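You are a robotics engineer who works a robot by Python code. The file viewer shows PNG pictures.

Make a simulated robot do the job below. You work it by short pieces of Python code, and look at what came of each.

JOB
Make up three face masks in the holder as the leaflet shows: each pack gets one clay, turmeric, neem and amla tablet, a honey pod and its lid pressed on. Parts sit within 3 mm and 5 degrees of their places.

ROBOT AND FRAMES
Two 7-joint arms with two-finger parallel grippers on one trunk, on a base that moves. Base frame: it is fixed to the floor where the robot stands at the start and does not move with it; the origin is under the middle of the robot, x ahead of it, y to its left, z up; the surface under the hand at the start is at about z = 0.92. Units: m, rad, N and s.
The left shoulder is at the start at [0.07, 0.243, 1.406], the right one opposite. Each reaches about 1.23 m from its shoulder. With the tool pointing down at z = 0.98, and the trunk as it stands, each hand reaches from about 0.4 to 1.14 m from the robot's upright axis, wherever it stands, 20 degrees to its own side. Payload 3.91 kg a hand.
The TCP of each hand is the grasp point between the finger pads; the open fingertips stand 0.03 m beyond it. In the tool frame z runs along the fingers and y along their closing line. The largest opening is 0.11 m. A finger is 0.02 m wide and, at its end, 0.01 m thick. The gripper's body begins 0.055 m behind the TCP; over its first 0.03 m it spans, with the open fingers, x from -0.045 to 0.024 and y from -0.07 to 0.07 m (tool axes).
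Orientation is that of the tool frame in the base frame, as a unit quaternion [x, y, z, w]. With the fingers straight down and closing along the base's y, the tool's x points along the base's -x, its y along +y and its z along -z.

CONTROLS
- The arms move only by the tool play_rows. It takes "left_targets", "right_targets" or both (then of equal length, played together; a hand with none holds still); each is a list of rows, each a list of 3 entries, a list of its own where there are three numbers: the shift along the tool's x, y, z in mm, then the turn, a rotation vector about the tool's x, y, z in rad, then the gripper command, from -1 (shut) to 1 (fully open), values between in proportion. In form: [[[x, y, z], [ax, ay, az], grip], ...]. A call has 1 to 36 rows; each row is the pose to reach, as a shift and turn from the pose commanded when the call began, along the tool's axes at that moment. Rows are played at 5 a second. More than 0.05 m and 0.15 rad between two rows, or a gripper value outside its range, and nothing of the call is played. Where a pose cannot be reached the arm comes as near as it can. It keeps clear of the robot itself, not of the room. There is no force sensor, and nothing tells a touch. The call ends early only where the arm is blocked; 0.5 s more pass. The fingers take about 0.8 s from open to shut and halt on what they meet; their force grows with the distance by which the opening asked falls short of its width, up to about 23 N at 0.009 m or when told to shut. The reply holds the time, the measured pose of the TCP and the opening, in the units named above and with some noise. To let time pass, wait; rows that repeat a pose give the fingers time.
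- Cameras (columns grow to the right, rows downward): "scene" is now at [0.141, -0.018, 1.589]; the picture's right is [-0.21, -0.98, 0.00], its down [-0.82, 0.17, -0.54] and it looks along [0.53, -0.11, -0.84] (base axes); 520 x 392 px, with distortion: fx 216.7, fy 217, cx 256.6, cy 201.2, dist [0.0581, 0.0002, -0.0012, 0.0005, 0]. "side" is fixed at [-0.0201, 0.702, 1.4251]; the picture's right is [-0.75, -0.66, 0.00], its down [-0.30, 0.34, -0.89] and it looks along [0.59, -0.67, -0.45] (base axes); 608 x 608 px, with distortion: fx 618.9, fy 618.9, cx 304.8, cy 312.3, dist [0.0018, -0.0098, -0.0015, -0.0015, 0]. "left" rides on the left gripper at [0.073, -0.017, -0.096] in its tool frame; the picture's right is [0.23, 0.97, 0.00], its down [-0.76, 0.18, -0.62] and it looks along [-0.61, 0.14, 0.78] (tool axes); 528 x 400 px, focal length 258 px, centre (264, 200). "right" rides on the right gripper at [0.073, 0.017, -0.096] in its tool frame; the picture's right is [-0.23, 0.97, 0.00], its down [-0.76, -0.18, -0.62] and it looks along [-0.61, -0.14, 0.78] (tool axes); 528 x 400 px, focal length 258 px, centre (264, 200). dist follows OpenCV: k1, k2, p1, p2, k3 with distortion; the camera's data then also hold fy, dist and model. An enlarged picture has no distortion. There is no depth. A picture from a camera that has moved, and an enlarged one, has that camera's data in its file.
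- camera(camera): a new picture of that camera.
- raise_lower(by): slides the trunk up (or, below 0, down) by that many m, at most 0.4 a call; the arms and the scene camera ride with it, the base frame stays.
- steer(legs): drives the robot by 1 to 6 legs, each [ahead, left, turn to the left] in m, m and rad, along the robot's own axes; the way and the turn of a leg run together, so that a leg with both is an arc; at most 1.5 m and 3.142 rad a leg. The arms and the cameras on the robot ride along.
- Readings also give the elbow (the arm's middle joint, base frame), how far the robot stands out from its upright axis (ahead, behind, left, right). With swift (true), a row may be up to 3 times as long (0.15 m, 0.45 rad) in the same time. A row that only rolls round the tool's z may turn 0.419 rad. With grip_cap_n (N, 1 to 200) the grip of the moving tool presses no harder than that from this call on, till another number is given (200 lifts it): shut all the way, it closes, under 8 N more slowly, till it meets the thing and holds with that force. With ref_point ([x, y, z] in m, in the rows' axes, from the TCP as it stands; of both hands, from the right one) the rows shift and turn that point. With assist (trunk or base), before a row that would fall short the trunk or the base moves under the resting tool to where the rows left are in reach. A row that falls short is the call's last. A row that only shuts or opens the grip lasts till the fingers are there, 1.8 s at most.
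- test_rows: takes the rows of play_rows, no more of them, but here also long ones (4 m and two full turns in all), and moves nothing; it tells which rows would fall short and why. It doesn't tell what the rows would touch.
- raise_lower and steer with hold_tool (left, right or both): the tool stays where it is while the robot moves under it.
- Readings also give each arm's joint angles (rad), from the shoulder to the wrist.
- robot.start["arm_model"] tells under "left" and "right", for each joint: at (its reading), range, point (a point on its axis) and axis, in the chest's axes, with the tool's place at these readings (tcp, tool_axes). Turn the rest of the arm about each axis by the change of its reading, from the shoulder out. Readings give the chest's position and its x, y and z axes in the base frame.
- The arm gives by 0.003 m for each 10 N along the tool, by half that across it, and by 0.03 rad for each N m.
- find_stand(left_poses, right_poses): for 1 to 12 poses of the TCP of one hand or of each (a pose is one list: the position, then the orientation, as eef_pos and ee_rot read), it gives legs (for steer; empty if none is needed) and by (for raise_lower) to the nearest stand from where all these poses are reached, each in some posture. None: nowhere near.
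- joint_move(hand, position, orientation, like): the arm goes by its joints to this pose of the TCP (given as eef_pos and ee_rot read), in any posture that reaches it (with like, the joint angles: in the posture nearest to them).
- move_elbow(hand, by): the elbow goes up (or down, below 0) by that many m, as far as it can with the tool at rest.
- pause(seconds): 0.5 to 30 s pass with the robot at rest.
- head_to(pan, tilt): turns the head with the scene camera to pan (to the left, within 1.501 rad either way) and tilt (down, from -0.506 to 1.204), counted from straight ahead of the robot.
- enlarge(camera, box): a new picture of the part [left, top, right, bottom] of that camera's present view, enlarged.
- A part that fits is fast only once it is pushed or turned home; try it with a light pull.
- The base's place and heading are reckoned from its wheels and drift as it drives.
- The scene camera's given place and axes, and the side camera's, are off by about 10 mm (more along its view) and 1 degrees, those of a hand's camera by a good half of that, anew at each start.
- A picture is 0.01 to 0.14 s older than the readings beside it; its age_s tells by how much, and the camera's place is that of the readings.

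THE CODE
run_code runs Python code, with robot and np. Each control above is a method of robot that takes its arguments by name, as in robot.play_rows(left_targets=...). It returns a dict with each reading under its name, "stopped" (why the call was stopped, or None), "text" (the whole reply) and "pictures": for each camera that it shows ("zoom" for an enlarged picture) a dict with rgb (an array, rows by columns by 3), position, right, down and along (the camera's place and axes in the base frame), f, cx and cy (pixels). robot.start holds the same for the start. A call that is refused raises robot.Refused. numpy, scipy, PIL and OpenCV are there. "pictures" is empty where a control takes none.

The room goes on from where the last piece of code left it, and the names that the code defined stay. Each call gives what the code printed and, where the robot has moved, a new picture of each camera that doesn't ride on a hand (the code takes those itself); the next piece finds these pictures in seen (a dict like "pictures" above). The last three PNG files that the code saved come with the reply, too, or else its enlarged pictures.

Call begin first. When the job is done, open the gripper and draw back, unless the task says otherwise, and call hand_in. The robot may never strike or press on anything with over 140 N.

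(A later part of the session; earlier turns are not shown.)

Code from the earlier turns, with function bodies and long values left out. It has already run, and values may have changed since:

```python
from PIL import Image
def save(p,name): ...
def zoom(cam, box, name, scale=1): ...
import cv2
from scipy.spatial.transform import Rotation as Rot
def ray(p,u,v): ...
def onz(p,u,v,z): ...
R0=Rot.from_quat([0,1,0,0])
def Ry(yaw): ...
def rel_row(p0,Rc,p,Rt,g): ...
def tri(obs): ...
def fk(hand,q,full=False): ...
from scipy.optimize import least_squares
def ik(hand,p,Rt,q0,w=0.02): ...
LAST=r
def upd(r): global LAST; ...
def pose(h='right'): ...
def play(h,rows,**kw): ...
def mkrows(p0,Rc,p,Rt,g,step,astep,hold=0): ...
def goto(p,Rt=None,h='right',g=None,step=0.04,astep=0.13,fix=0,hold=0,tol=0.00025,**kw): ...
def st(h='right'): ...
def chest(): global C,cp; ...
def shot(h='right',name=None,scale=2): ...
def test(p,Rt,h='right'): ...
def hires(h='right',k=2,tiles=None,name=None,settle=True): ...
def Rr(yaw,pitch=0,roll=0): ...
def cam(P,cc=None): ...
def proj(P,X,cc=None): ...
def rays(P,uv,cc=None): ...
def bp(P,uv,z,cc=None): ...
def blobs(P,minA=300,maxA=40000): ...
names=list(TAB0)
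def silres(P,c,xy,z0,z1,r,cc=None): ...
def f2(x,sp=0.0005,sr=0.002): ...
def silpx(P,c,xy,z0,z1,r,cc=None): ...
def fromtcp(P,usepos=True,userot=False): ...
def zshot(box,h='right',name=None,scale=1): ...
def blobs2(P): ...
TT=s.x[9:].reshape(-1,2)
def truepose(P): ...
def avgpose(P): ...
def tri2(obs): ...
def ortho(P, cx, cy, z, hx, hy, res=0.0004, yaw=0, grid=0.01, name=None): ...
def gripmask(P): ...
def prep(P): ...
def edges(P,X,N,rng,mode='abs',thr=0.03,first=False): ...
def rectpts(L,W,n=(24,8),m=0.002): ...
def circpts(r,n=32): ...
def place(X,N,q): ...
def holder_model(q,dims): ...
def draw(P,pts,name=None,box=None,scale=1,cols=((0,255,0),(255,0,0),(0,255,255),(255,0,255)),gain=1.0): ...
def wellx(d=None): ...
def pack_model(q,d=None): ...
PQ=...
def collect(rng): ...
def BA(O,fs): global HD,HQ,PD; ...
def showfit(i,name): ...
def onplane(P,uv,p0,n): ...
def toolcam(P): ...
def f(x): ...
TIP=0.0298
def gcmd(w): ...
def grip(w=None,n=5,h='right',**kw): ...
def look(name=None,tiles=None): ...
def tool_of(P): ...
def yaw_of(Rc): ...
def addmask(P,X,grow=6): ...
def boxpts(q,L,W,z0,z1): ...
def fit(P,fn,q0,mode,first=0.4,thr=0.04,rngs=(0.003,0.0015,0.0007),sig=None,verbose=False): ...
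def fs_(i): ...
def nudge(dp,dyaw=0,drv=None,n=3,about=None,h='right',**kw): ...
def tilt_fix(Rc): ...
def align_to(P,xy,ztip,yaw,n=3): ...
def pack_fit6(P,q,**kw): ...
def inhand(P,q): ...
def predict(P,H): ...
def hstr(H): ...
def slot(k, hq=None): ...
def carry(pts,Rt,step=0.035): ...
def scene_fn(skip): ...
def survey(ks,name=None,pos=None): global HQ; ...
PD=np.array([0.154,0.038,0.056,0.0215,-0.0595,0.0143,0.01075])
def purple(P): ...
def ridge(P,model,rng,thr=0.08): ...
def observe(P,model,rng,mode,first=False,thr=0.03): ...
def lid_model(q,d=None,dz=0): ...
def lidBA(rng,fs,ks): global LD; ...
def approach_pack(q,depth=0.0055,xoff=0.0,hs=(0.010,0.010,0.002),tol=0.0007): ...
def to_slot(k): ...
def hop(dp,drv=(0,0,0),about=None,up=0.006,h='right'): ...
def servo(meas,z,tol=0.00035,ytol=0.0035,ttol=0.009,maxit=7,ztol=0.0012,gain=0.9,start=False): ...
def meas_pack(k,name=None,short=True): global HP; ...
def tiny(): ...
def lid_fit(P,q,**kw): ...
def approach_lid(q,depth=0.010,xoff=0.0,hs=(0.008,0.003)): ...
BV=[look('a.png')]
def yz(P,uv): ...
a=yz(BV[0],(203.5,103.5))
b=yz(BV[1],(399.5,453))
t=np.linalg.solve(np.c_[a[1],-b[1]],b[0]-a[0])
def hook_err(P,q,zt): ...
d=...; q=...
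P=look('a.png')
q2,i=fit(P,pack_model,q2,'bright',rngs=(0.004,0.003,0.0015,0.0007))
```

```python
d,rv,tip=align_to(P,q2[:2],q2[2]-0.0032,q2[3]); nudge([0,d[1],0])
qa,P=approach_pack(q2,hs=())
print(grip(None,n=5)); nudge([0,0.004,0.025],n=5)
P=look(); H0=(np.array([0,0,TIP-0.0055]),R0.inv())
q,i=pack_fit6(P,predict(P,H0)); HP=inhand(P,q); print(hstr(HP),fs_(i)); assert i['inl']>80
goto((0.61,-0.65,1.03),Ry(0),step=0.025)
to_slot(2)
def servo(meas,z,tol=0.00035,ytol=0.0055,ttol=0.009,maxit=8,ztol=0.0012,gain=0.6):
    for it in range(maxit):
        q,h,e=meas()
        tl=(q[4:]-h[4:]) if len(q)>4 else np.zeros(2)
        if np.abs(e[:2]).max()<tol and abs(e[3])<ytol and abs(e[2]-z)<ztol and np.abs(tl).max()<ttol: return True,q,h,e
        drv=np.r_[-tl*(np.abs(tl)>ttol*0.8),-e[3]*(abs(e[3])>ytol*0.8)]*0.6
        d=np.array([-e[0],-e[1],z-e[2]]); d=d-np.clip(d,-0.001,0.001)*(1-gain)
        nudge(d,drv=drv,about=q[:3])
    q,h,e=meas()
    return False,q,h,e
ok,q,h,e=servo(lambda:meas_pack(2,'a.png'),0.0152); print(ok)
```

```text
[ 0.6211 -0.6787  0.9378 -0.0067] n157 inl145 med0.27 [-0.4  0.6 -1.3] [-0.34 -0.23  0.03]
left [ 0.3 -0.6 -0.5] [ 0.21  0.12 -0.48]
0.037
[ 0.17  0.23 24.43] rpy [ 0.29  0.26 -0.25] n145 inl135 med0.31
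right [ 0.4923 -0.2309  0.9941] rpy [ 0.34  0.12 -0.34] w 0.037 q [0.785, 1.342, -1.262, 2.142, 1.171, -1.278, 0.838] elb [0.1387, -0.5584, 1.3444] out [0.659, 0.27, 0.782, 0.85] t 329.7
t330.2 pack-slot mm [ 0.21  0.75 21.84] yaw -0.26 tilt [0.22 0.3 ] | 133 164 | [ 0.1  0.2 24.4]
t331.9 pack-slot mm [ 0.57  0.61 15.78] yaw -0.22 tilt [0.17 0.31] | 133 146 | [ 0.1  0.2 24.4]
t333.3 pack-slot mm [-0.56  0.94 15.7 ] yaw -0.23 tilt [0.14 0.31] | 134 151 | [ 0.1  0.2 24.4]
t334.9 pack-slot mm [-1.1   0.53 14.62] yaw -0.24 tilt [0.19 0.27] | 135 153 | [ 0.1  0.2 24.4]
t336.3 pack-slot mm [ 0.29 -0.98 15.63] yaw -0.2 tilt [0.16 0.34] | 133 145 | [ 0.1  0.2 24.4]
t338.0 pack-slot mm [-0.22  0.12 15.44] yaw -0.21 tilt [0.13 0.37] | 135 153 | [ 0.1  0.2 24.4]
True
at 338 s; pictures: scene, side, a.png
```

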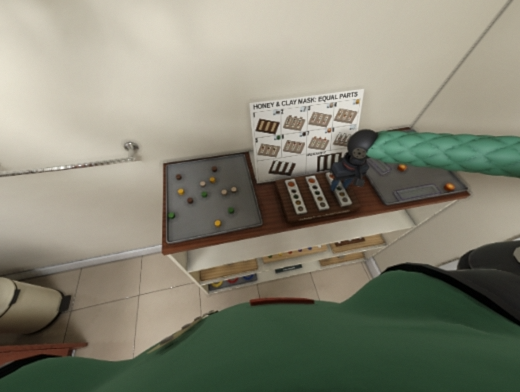

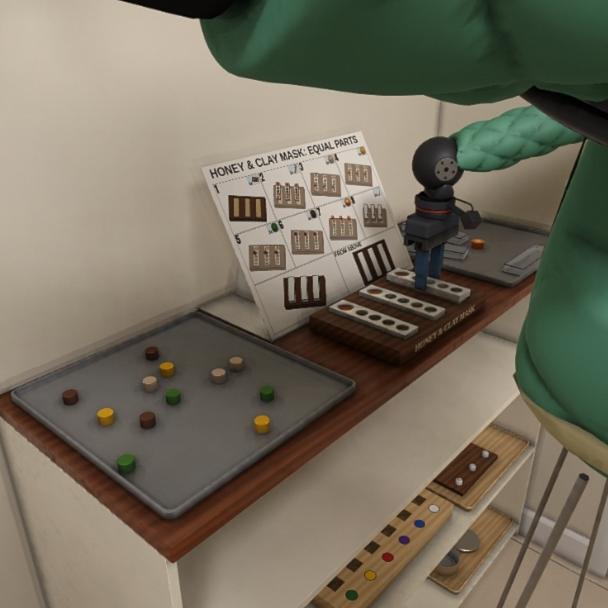

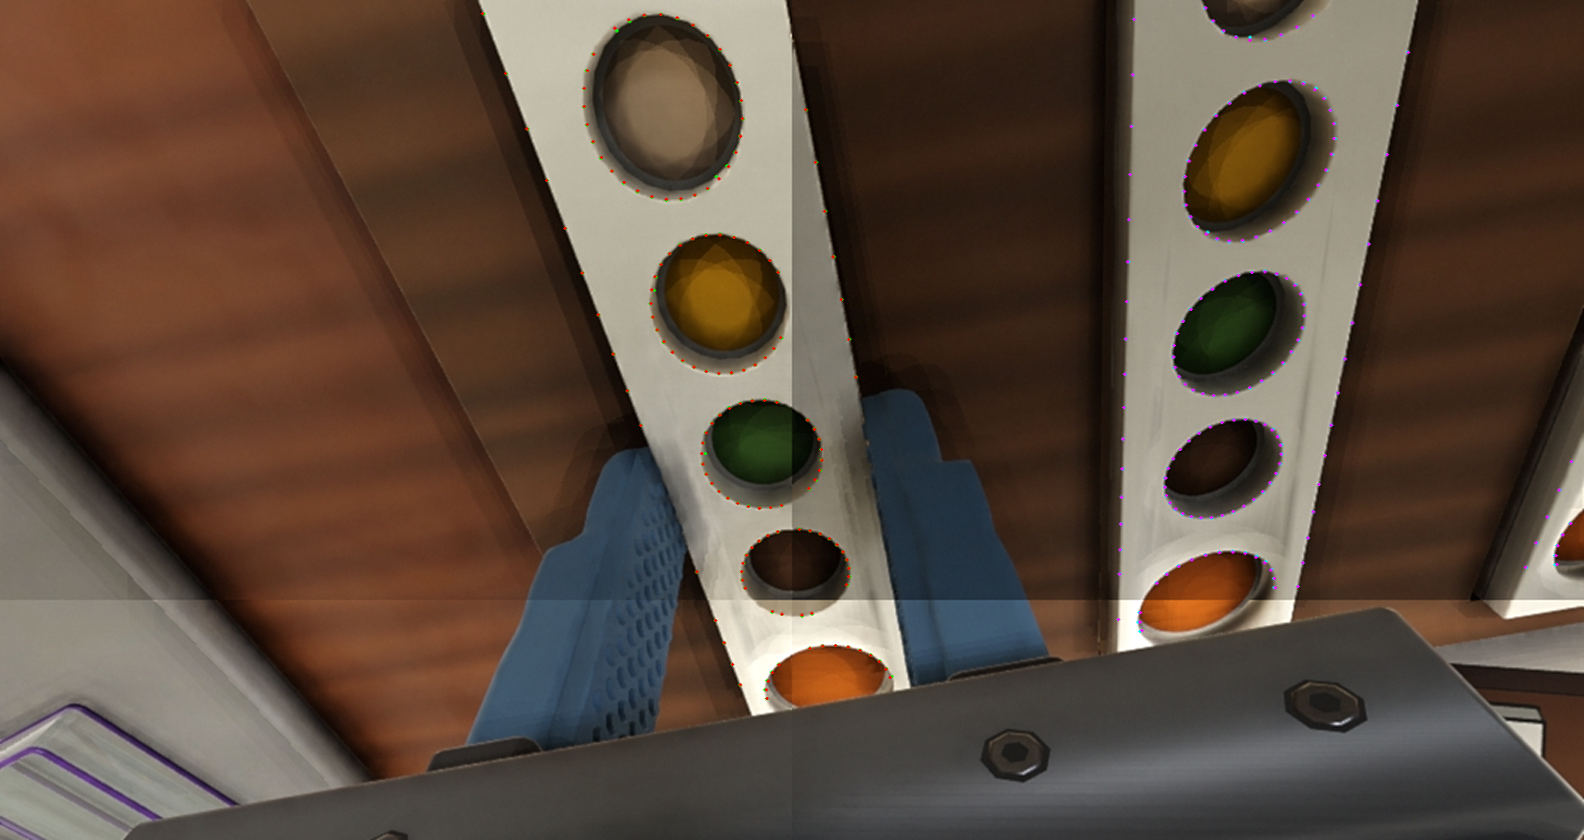

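```python
nudge([0.0001,0,-0.004],n=3); q,h,e=meas_pack(2,'a.png')
if e[2]<0.0121:
    nudge([-e[0]*0.3,-e[1]*0.3,0.0074-e[2]],n=3); q,h,e=meas_pack(2,'a.png')
```

```text
t339.4 pack-slot mm [-0.3   0.49 11.56] yaw -0.22 tilt [0.15 0.33] | 135 143 | [ 0.1  0.2 24.4]
t341.2 pack-slot mm [0.4  0.08 7.99] yaw -0.18 tilt [0.12 0.2 ] | 135 133 | [ 0.1  0.2 24.4]
at 341 s; pictures: scene, side, a.png
```

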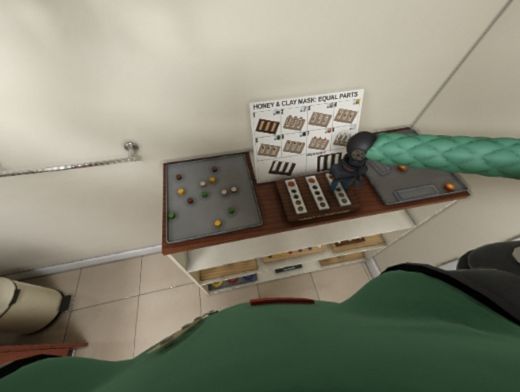

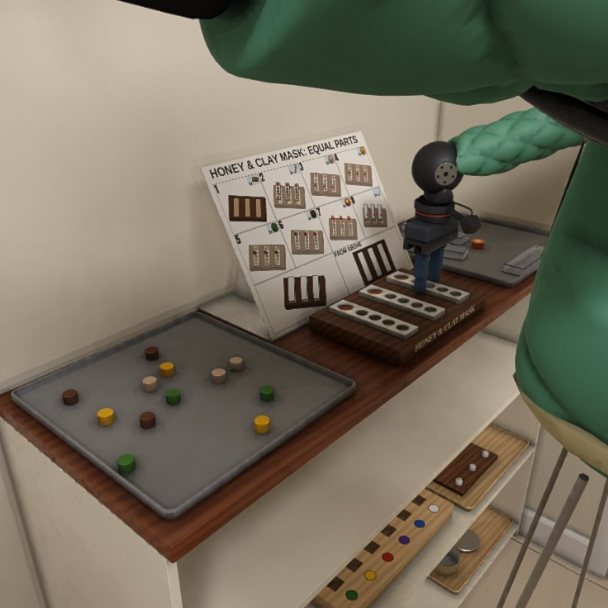

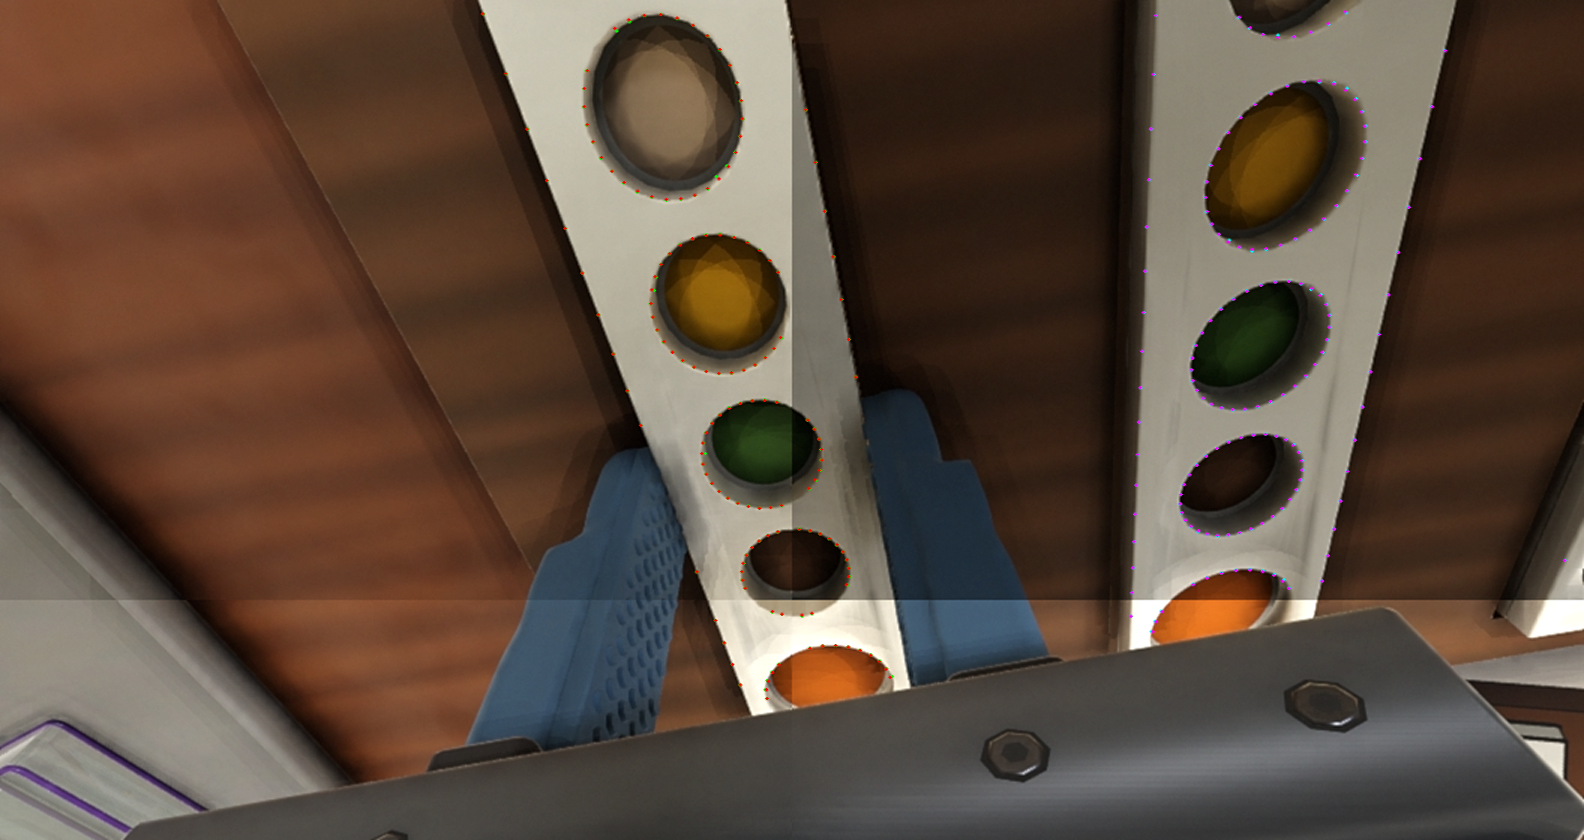

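```python
grip(0.052,n=4); nudge([0,0,0.025],n=4); grip(0.11)
PW={}; acc={0:[],1:[],2:[]}
for pos in[(0.46,-0.19,1.05),(0.46,-0.12,1.05)]:
    goto(pos,Ry(0)); P=look('b.png')
    for k in range(3):
        s_=slot(k); s_[2]+=0.008; q,i=pack_fit6(P,s_); acc[k].append(q); print(k,((q[:3]-slot(k)[:3])*1000).round(2),np.degrees(q[3:]).round(2),fs_(i))
for k in range(3): PW[k]=np.mean(acc[k],0)[:4]; PW[k][2]=0.9574
TABS={n:TT[j].copy() for j,n in enumerate(names)}
grip(0.027)
goto((0.48,0.05,1.06),Ry(0)); t=TABS['c3']; goto((t[0]-0.02,t[1],1.04),Ry(0)); goto((t[0],t[1],0.937+TIP+0.012),Ry(0),step=0.02); st()
upd(robot.pause(seconds=0.5)); Z=avgpose(zshot([200,80,332,180],name='a.png',scale=2.5))
```

```text
0 [0.41 0.03 8.1 ] [-0.14  0.09  0.04] n145 inl145 med0.16
1 [ 0.66 -0.45  8.32] [0.1  0.31 0.24] n217 inl206 med0.16
2 [ 0.18 -0.34  8.24] [-0.44  0.    0.16] n213 inl201 med0.12
0 [0.85 1.24 7.48] [-0.2   0.21  0.21] n207 inl191 med0.15
1 [1.14 0.94 7.65] [-0.06  0.01  0.27] n201 inl187 med0.10
2 [0.68 1.01 7.55] [-0.43 -0.01  0.13] n144 inl137 med0.09
right [0.5852 0.1635 0.9793] rpy [ 0.11  0.23 -0.34] w 0.0267 q [0.942, 0.59, -1.361, 1.939, 1.033, -1.599, 1.292] elb [0.4026, -0.3087, 1.1767] out [0.689, 0.27, 0.786, 0.595] t 355.3
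at 356 s; pictures: scene, side, b.png, a.png
```

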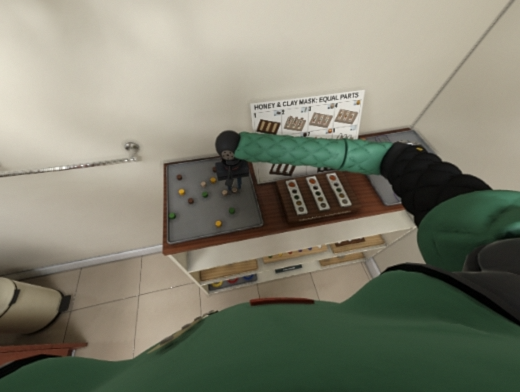

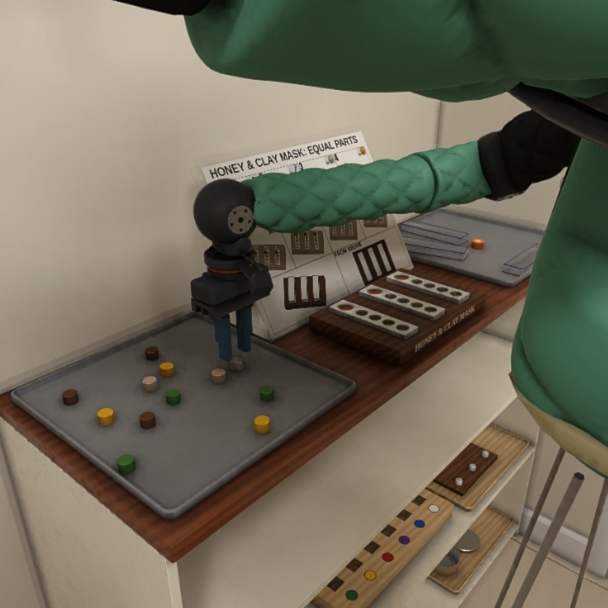

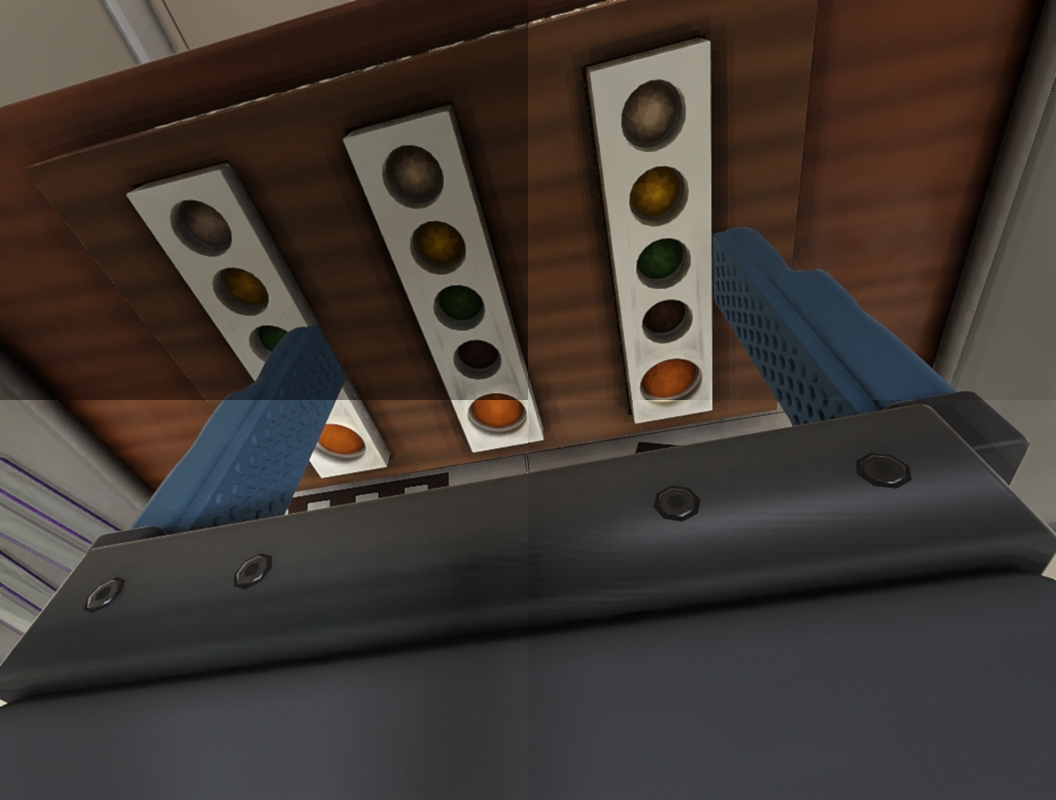

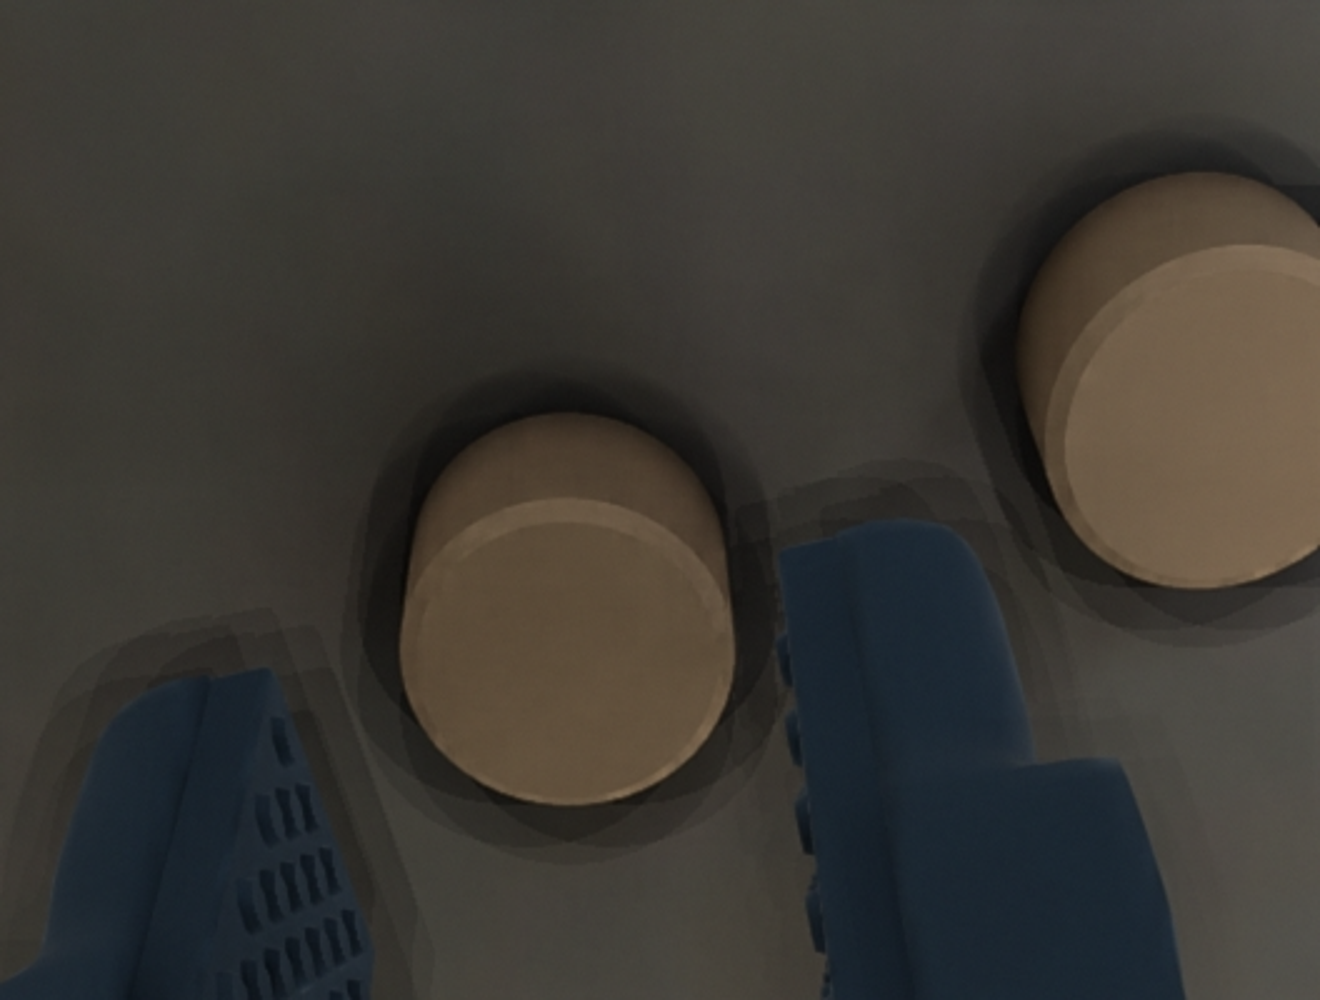

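```python
def cyl_model(P,dims):
    r,h,c=dims; o=cam(P)[0]
    def fn(q):
        X,N=circpts(r,72); Rm=Rot.from_rotvec([q[4],q[5],0]) if len(q)>4 else Rot.identity()
        v=o[:2]-fn.c; D_=np.linalg.norm(v); cs=(N[:,:2]@v)/D_-r/D_
        near=cs>0.12; 
        Xs=np.r_[X[near]+[0,0,-h+c],X+[0,0,-c]]; Ns=np.r_[N[near],N]
        return Rm.apply(Xs)+q[:3],Rm.apply(Ns)
    return fn
def cyl_fit(P,q0,dims,sig=(0.003,0.003,0.0005),rngs=(0.002,0.001,0.0004),thr=0.012):
    fn=cyl_model(P,dims); fn.c=np.array(q0[:2]); 
    if len(q0)==3: return fit(P,fn,q0,'abs',first=False,thr=thr,sig=sig,rngs=rngs)
    return fit(P,fn,q0,'abs',first=False,thr=thr,sig=sig,rngs=rngs)
TD=np.array([0.010,0.013,0.001])
def blob_xy(P,guess,z,maxd=0.008):
    best=None
    for c in blobs2(P):
        M_=cv2.moments(c.astype(np.float32)); X=bp(P,(M_['m10']/M_['m00'],M_['m01']/M_['m00']),z)[0]; d=np.linalg.norm(X[:2]-guess)
        if d<maxd and(best is None or d<best[0]): best=(d,X[:2])
    return guess if best is None else best[1]
xy=blob_xy(Z,t,0.931); print(xy)
q,i=cyl_fit(Z,np.r_[xy,0.9375],TD); print(q,fs_(i))
for it in range(2):
    fn=cyl_model(Z,TD); fn.c=q[:2]; idx,uv,n2=observe(Z,fn(q),0.0006,'abs',False,0.012)
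    def f(x):
        g=cyl_model(Z,(0.010,x[3],0.001)); g.c=fn.c
        return ((proj(Z,g(x[:3])[0][idx])-uv)*n2).sum(1)
    s_=least_squares(f,np.r_[q,TD[1]],loss='soft_l1',f_scale=0.3,x_scale=0.001); print(s_.x,np.median(np.abs(s_.fun))); q=s_.x[:3]; TD[1]=s_.x[3]
q,i=cyl_fit(Z,q,TD); print(q,fs_(i))
draw(Z,[i['uv'],i['m']],'a.png',box=(130,140,330,340),scale=5,gain=1.5)
```

```text
[0.58509157 0.16322035]
[0.58435676 0.16346706 0.93975656] n82 inl74 med0.23
[0.58418611 0.16351288 0.94015519 0.01460589] 0.0588096159757104
[0.58419339 0.16351127 0.94013962 0.01488872] 0.0646225013614379
[0.58419277 0.16351088 0.94014129] n100 inl98 med0.06
at 356 s; pictures: a.png
```

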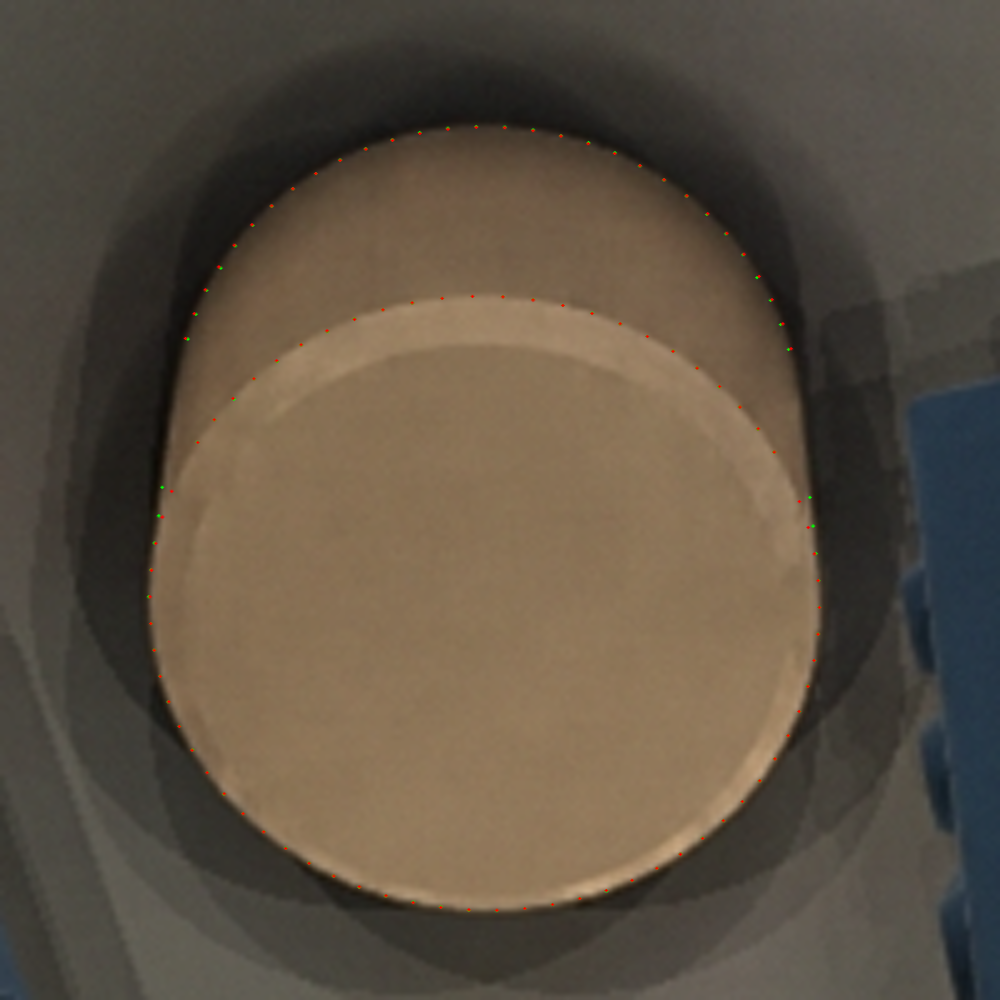

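```python
TD=np.array([0.010,0.015,0.001]); ZTRAY=0.9247
ZBOX=[190,75,322,175]
def zlook(name=None,box=None,settle=True):
    if settle: upd(robot.pause(seconds=0.5))
    return avgpose(zshot(ZBOX if box is None else box,name=name,scale=2))
def fingermask(P):
    p,Rc=tool_of(P); w=P['w']
    for sg in(-1,1):
        for (z0,z1,t) in((0.008,0.030,0.0108),(-0.06,0.0105,0.016)):
            X=np.array([[a*0.0102,sg*(w/2+b),c] for a in(-1,1) for b in(0,t) for c in(z0,z1)])+[0,0.0002,0]
            P=addmask(P,p+Rc.apply(X),grow=int(1.5*P['f']/516.8+.5))
    return P
def pick_cyl(xy,dims,yaw=0,depth=0.0065,cap=10,gap=0.007,name=None):
    """hand is already high above the tray"""
    r,h,c=dims; top=ZTRAY+h
    grip(2*r+gap,n=3)
    goto((xy[0],xy[1],top+TIP+0.06),Ry(yaw)); goto((xy[0],xy[1],top+TIP+0.012),Ry(yaw),step=0.02)
    q=np.r_[xy,top]
    for k,zt in enumerate((0.003,-depth,-depth)):
        Z=zlook()
        if k==0: q[:2]=blob_xy(Z,q[:2],top-h/2,0.005)
        q,i=cyl_fit(fingermask(Z),q,dims,sig=(0.003,0.003,0.001))
        d,rv,tip=align_to(Z,q[:2],q[2]+zt,yaw); print('  pick',q.round(4),fs_(i),(d*1000).round(1),np.degrees(rv).round(2))
        if name: draw(Z,[i['uv'],i['m']],name,scale=2,gain=1.5)
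        assert i['inl']>30 and abs(q[2]-top)<0.003
        if k==2 and abs(d[2])<0.0007 and abs(d[0])<0.0012 and abs(d[1])<0.0012: break
        nudge(d*([1,1,1] if k==0 else [0.6,0.6,1]),drv=rv*(1 if np.linalg.norm(rv)>0.012 else 0),about=tip,n=3)
    w=grip(None,n=6,grip_cap_n=cap)
    assert abs(w-(2*r-0.001))<0.002,w
    nudge([0,0,0.02],n=4)
    Z=zlook(); p,Rc=tool_of(Z); q=p+Rc.apply([0,0.0002,TIP-depth])
    q,i=cyl_fit(fingermask(Z),q,dims,sig=(0.002,0.001,0.0007)); H=Rc.inv().apply(q-p)
    print('  held w',w,(H*1000).round(2),fs_(i))
    if name: draw(Z,[i['uv'],i['m']],name,scale=2,gain=1.5)
    assert i['inl']>25
    return H
FILL={0:set(),1:set(),2:set()}
PODD=np.array([0.0135,0.015,0.001])
def wellpos(k,j,q=None):
    q=PW[k] if q is None else q
    X=np.array([[wellx()[j],0,0.]]); return place(X,X,q)[0][0]
def visible(o,X,c,r,z0,z1):
    d=o-X; A=X[:,:2]+d[:,:2]*((np.maximum(z0,X[:,2])-X[:,2])/d[:,2])[:,None]; B=X[:,:2]+d[:,:2]*((z1-X[:,2])/d[:,2])[:,None]; e=B-A
    t=np.clip(((c[:2]-A)*e).sum(1)/((e*e).sum(1)+1e-14),0,1)
    return np.linalg.norm(A+e*t[:,None]-c[:2],axis=1)>r
LIDON=set()
def packs_fn(P,k0,ks=(0,1,2),dense=True):
    """model of the packs in the frame of pack k0, occluded points left out"""
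    o=cam(P)[0]; Xs=[];Ns=[]
    for k in ks:
        X,N=rectpts(PD[0],PD[1],n=(50,14) if k==k0 else (24,8)); X,N=place(X,-N,PW[k]); own=[-1]*len(X); X=[X];N=[N]
        for j,x in enumerate(wellx()):
            a,b=circpts(PD[5] if j==4 else PD[6]); a,b=place(a+[x,0,0],b,PW[k])
            if j in FILL[k]:
                v=o[:2]-wellpos(k,j)[:2]; m=b[:,:2]@v/np.linalg.norm(v)>0.4; a,b=a[m],b[m]
                if np.linalg.norm(v)<0.03: a,b=a[:0],b[:0]
            X.append(a);N.append(b); own+=[j]*len(a)
        X=np.concatenate(X);N=np.concatenate(N); own=np.array(own); keep=np.ones(len(X),bool)
        for j in FILL[k]:
            keep&=(own==j)|visible(o,X,wellpos(k,j),(PD[5] if j==4 else PD[6])+0.001,0,PW[k][2]+0.0085)
        Xs.append(X[keep]);Ns.append(N[keep])
    Rm=Rot.from_euler('z',-PW[k0][3]); X=Rm.apply(np.concatenate(Xs)-PW[k0][:3]); N=Rm.apply(np.concatenate(Ns))
    return lambda q: place(X,N,q)
def cylpts(top,dims):
    X,N=circpts(dims[0],24); return np.r_[X+top,X+top-[0,0,dims[1]]]
def meas_cyl(k,j,dims,name=None,quiet=False):
    global HT
    P=look(); Z=zlook(settle=False); p,Rc=tool_of(P)
    Zm=fingermask(Z); q,i=cyl_fit(Zm,p+Rc.apply(HT),dims,sig=(0.0005,0.0003,0.0003),rngs=(0.0008,0.0004)); H=Rc.inv().apply(q-p)
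    if i['inl']>25: HT=H
    top=p+Rc.apply(HT); bot=p+Rc.apply(HT+[0,0,dims[1]])
    Pm=fingermask(addmask(P,cylpts(top,dims),grow=3)); Zm=addmask(Zm,cylpts(top,dims),grow=5)
    h,a=fit(Pm,packs_fn(P,k),np.r_[PW[k],0,0],'bright',sig=[0.002,0.002,0.0015,0.005,0.002,0.002])
    h2,b=fit(Zm,packs_fn(Z,k,(k,)),h,'bright',rngs=(0.0008,0.0004),sig=[0.0005,0.0005,0.0002,0.002,0.0005,0.0005])
    e1=bot-wellpos(k,j,h); e=bot-wellpos(k,j,h2)
    print('  t%.0f'%LAST['t'],'err',(e*1000).round(2),'wide',(e1*1000).round(2),'| inl',i['inl'],'%d/%d'%(a['inl'],a['n']),'%d/%d'%(b['inl'],b['n']),'| held',(HT*1000).round(2))
    if name:
        A=draw(P,[a['uv'],a['m']],box=(0,0,1056,520),gain=1.2); B=draw(Z,[i['uv'],i['m'],b['uv'],b['m']],scale=2,gain=1.2)
        Image.fromarray(np.vstack([A,B])).save(name)
    assert a['inl']>60
    return e
def over_well(k,j,dims,via=None):
    w=wellpos(k,j); p,Rc=pose(); yw=PW[k][3]
    goto((p[0],p[1],1.04),Rc)
    for v in(via or []): goto(v,Ry(yw))
    goto((w[0]+HT[0],w[1],1.035),Ry(yw)); goto((w[0]+HT[0],w[1],w[2]+dims[1]+HT[2]+0.010),Ry(yw),step=0.02)
HT=pick_cyl(TABS['c3'],TD,name='b.png')
over_well(0,0,TD,via=[(0.5,0.1,1.04)]); st()
e=meas_cyl(0,0,TD,'a.png')
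```

```text
pick [0.584  0.164  0.9396] n92 inl91 med0.09 [-1.6  1.7 -8.7] [ 0.08 -0.03 -0.13]
  pick [0.5836 0.1644 0.9406] n99 inl96 med0.09 [ 0.3 -0.3 -8. ] [ 0.13 -0.01 -0.15]
  pick [0.584  0.1642 0.9402] n87 inl86 med0.10 [-0.5  0.3  0. ] [ 0.12  0.   -0.08]
  held w 0.0193 [ 0.44  0.17 22.94] n36 inl34 med0.13
right [ 0.435  -0.0606  1.0053] rpy [ 0.34 -0.    0.11] w 0.0193 q [0.805, 1.122, -1.326, 2.337, 1.019, -1.459, 1.201] elb [0.2191, -0.513, 1.2702] out [0.659, 0.27, 0.784, 0.797] t 371.5
  t372 err [-0.43 -0.32 10.89] wide [-0.44 -0.27 10.89] | inl 43 299/303 36/36 | held [ 0.45  0.2  22.86]
at 372 s; pictures: scene, side, b.png, a.png
```

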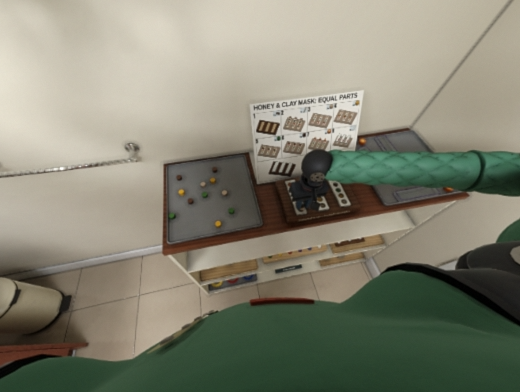

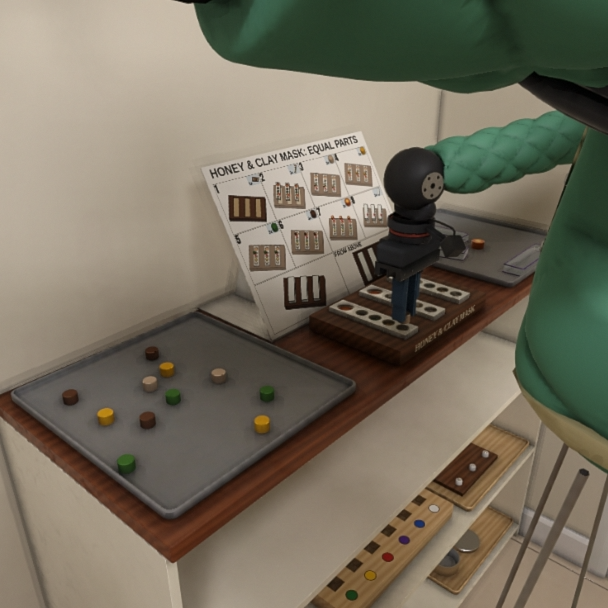

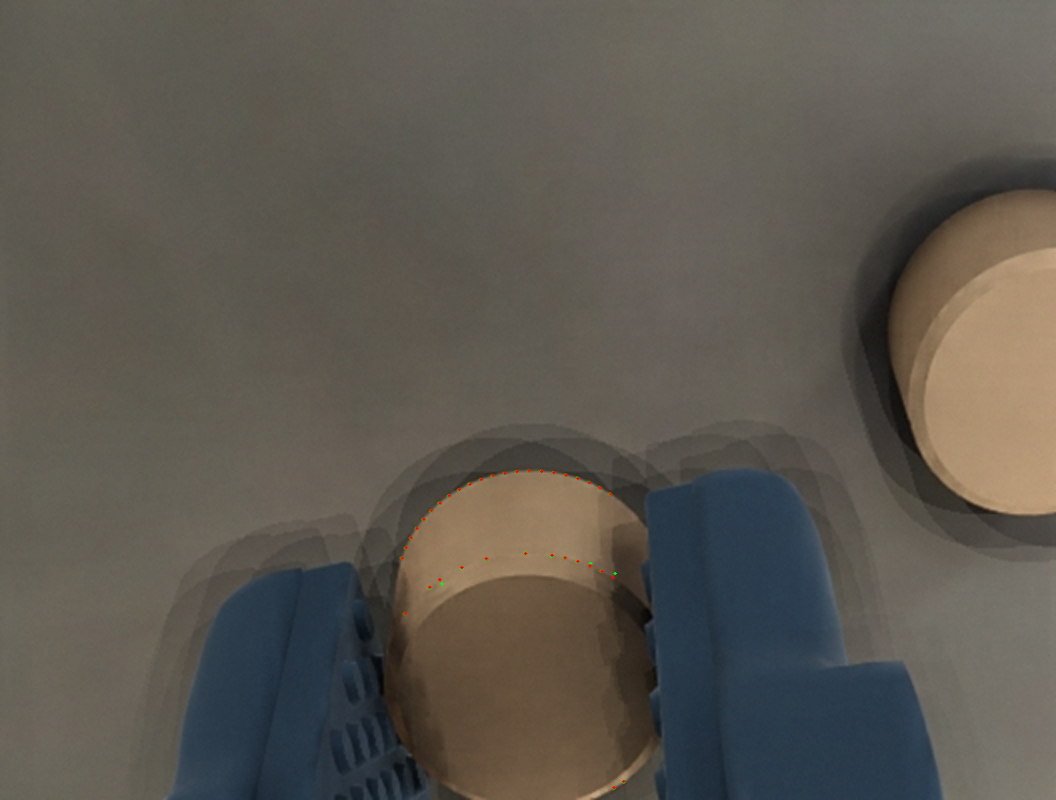

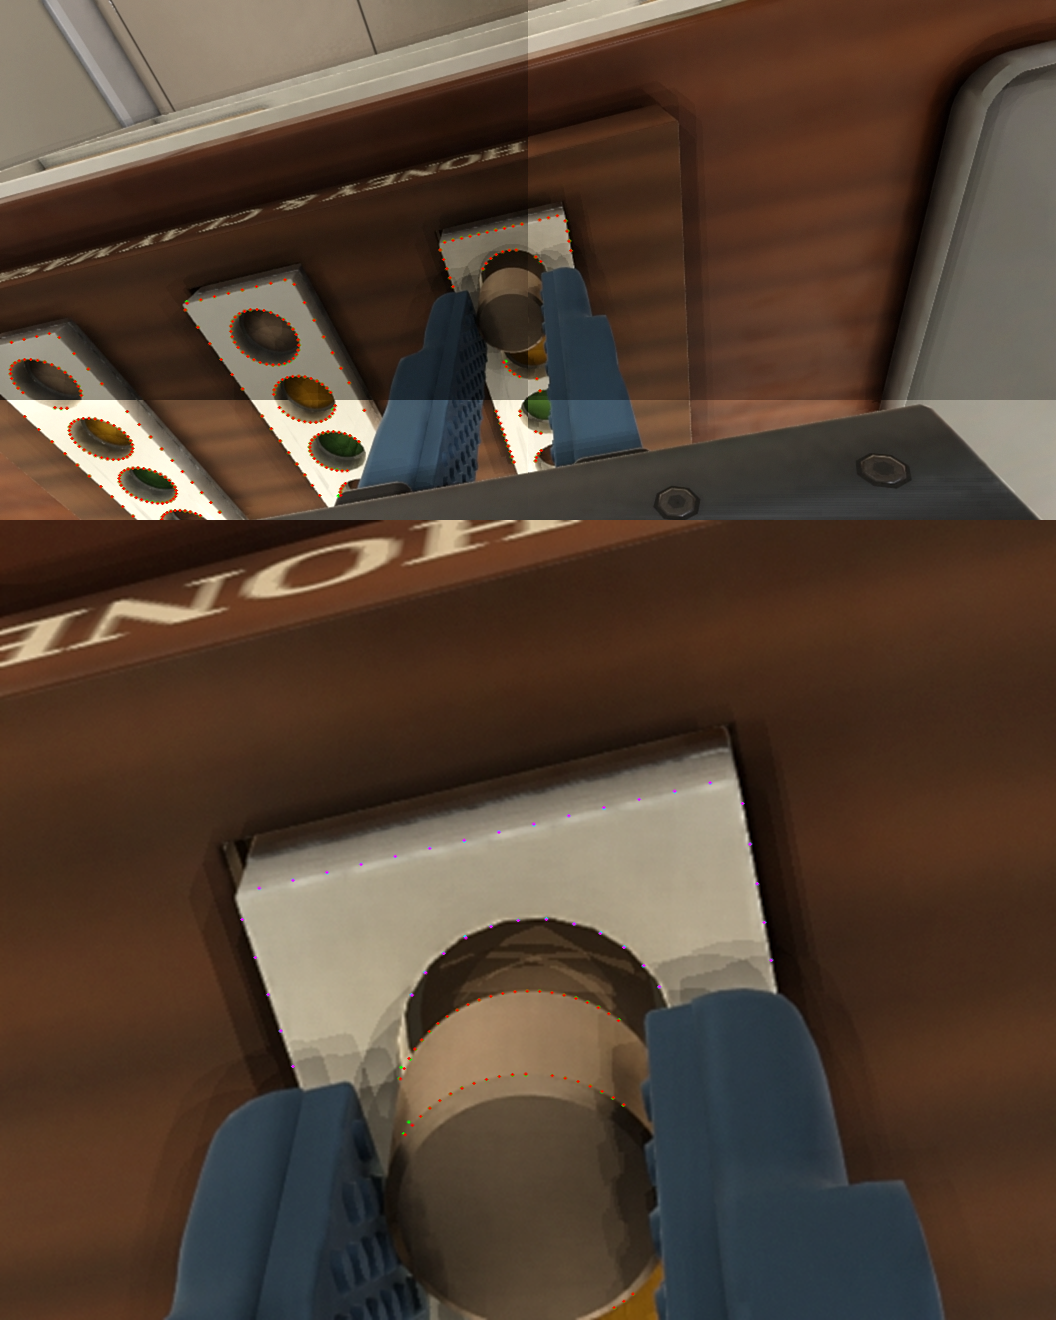

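```python
ZBOX=[190,95,322,195]
def insert_cyl(k,j,dims,name='a.png',tol=0.00045):
    H0=HT.copy()
    for attempt in range(4):
        for it in range(8):
            e=meas_cyl(k,j,dims,name)
            if np.abs(e[:2]).max()<tol and 0.0008<e[2]<0.0035: break
            d=np.array([-e[0],-e[1],0.002-e[2]]); nudge(d-np.clip(d,-0.001,0.001)*0.4)
        nudge([-e[0]*0.3,-e[1]*0.3,-0.0022-e[2]]); e=meas_cyl(k,j,dims,name)
        if e[2]<-0.0011: break
        print('  not in yet'); nudge([0,0,0.004])
    else: raise Exception('did not enter')
    nudge([-e[0]*0.3,-e[1]*0.3,-0.0072-e[2]]); e=meas_cyl(k,j,dims,name)
    if e[2]>-0.0060:
        nudge([-e[0]*0.3,-e[1]*0.3,-0.0072-e[2]]); e=meas_cyl(k,j,dims,name)
    assert e[2]<-0.0055 and np.abs(HT-H0).max()<0.0015,(e,HT-H0)
    grip(2*dims[0]+0.007,n=4); nudge([0,0,0.016],n=4); FILL[k].add(j)
    return check_cyl(k,j,dims,name)
def check_cyl(k,j,dims,name=None):
    P=look(); Z=zlook(settle=False)
    h,a=fit(fingermask(P),packs_fn(P,k),np.r_[PW[k],0,0],'bright',sig=[0.002,0.002,0.0015,0.005,0.002,0.002])
    w=wellpos(k,j,h); X,N=circpts(dims[0],72)
    fn=lambda q:(X+q-[0,0,dims[2]],N)
    q,i=fit(fingermask(Z),fn,w+[0,0,dims[1]-0.007],'abs',first=False,thr=0.012,sig=(0.001,0.001,0.001),rngs=(0.0012,0.0007,0.0004))
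    print('  SEATED',k,j,((q-w)*1000).round(2),fs_(i),'%d/%d'%(a['inl'],a['n']))
    if name:
        A=draw(P,[],box=(0,0,1056,520),gain=1.2); B=draw(Z,[i['uv'],i['m']],scale=2,gain=1.2); Image.fromarray(np.vstack([A,B])).save(name)
    return q-w
insert_cyl(0,0,TD)
```

```text
t372 err [-0.49 -0.23 10.94] wide [-0.54 -0.2  11.06] | inl 52 299/302 43/43 | held [ 0.47  0.21 22.8 ]
  t375 err [0.67 1.64 4.15] wide [0.64 1.72 4.23] | inl 49 282/286 31/34 | held [ 0.51  0.25 22.72]
  t376 err [-0.08 -0.3   0.85] wide [-0.05 -0.29  0.9 ] | inl 45 250/253 23/23 | held [ 0.5   0.24 22.72]
  t377 err [ 0.15  0.48 -1.81] wide [ 0.18  0.5  -1.81] | inl 32 249/252 18/19 | held [ 0.5   0.35 22.74]
  t379 err [-0.57 -0.02 -6.61] wide [-0.58 -0.03 -6.71] | inl 29 219/226 19/20 | held [ 0.67  0.05 22.69]
  SEATED 0 0 [-0.66  0.45  8.43] n56 inl48 med0.29 300/312
at 382 s; pictures: scene, side, a.png
```

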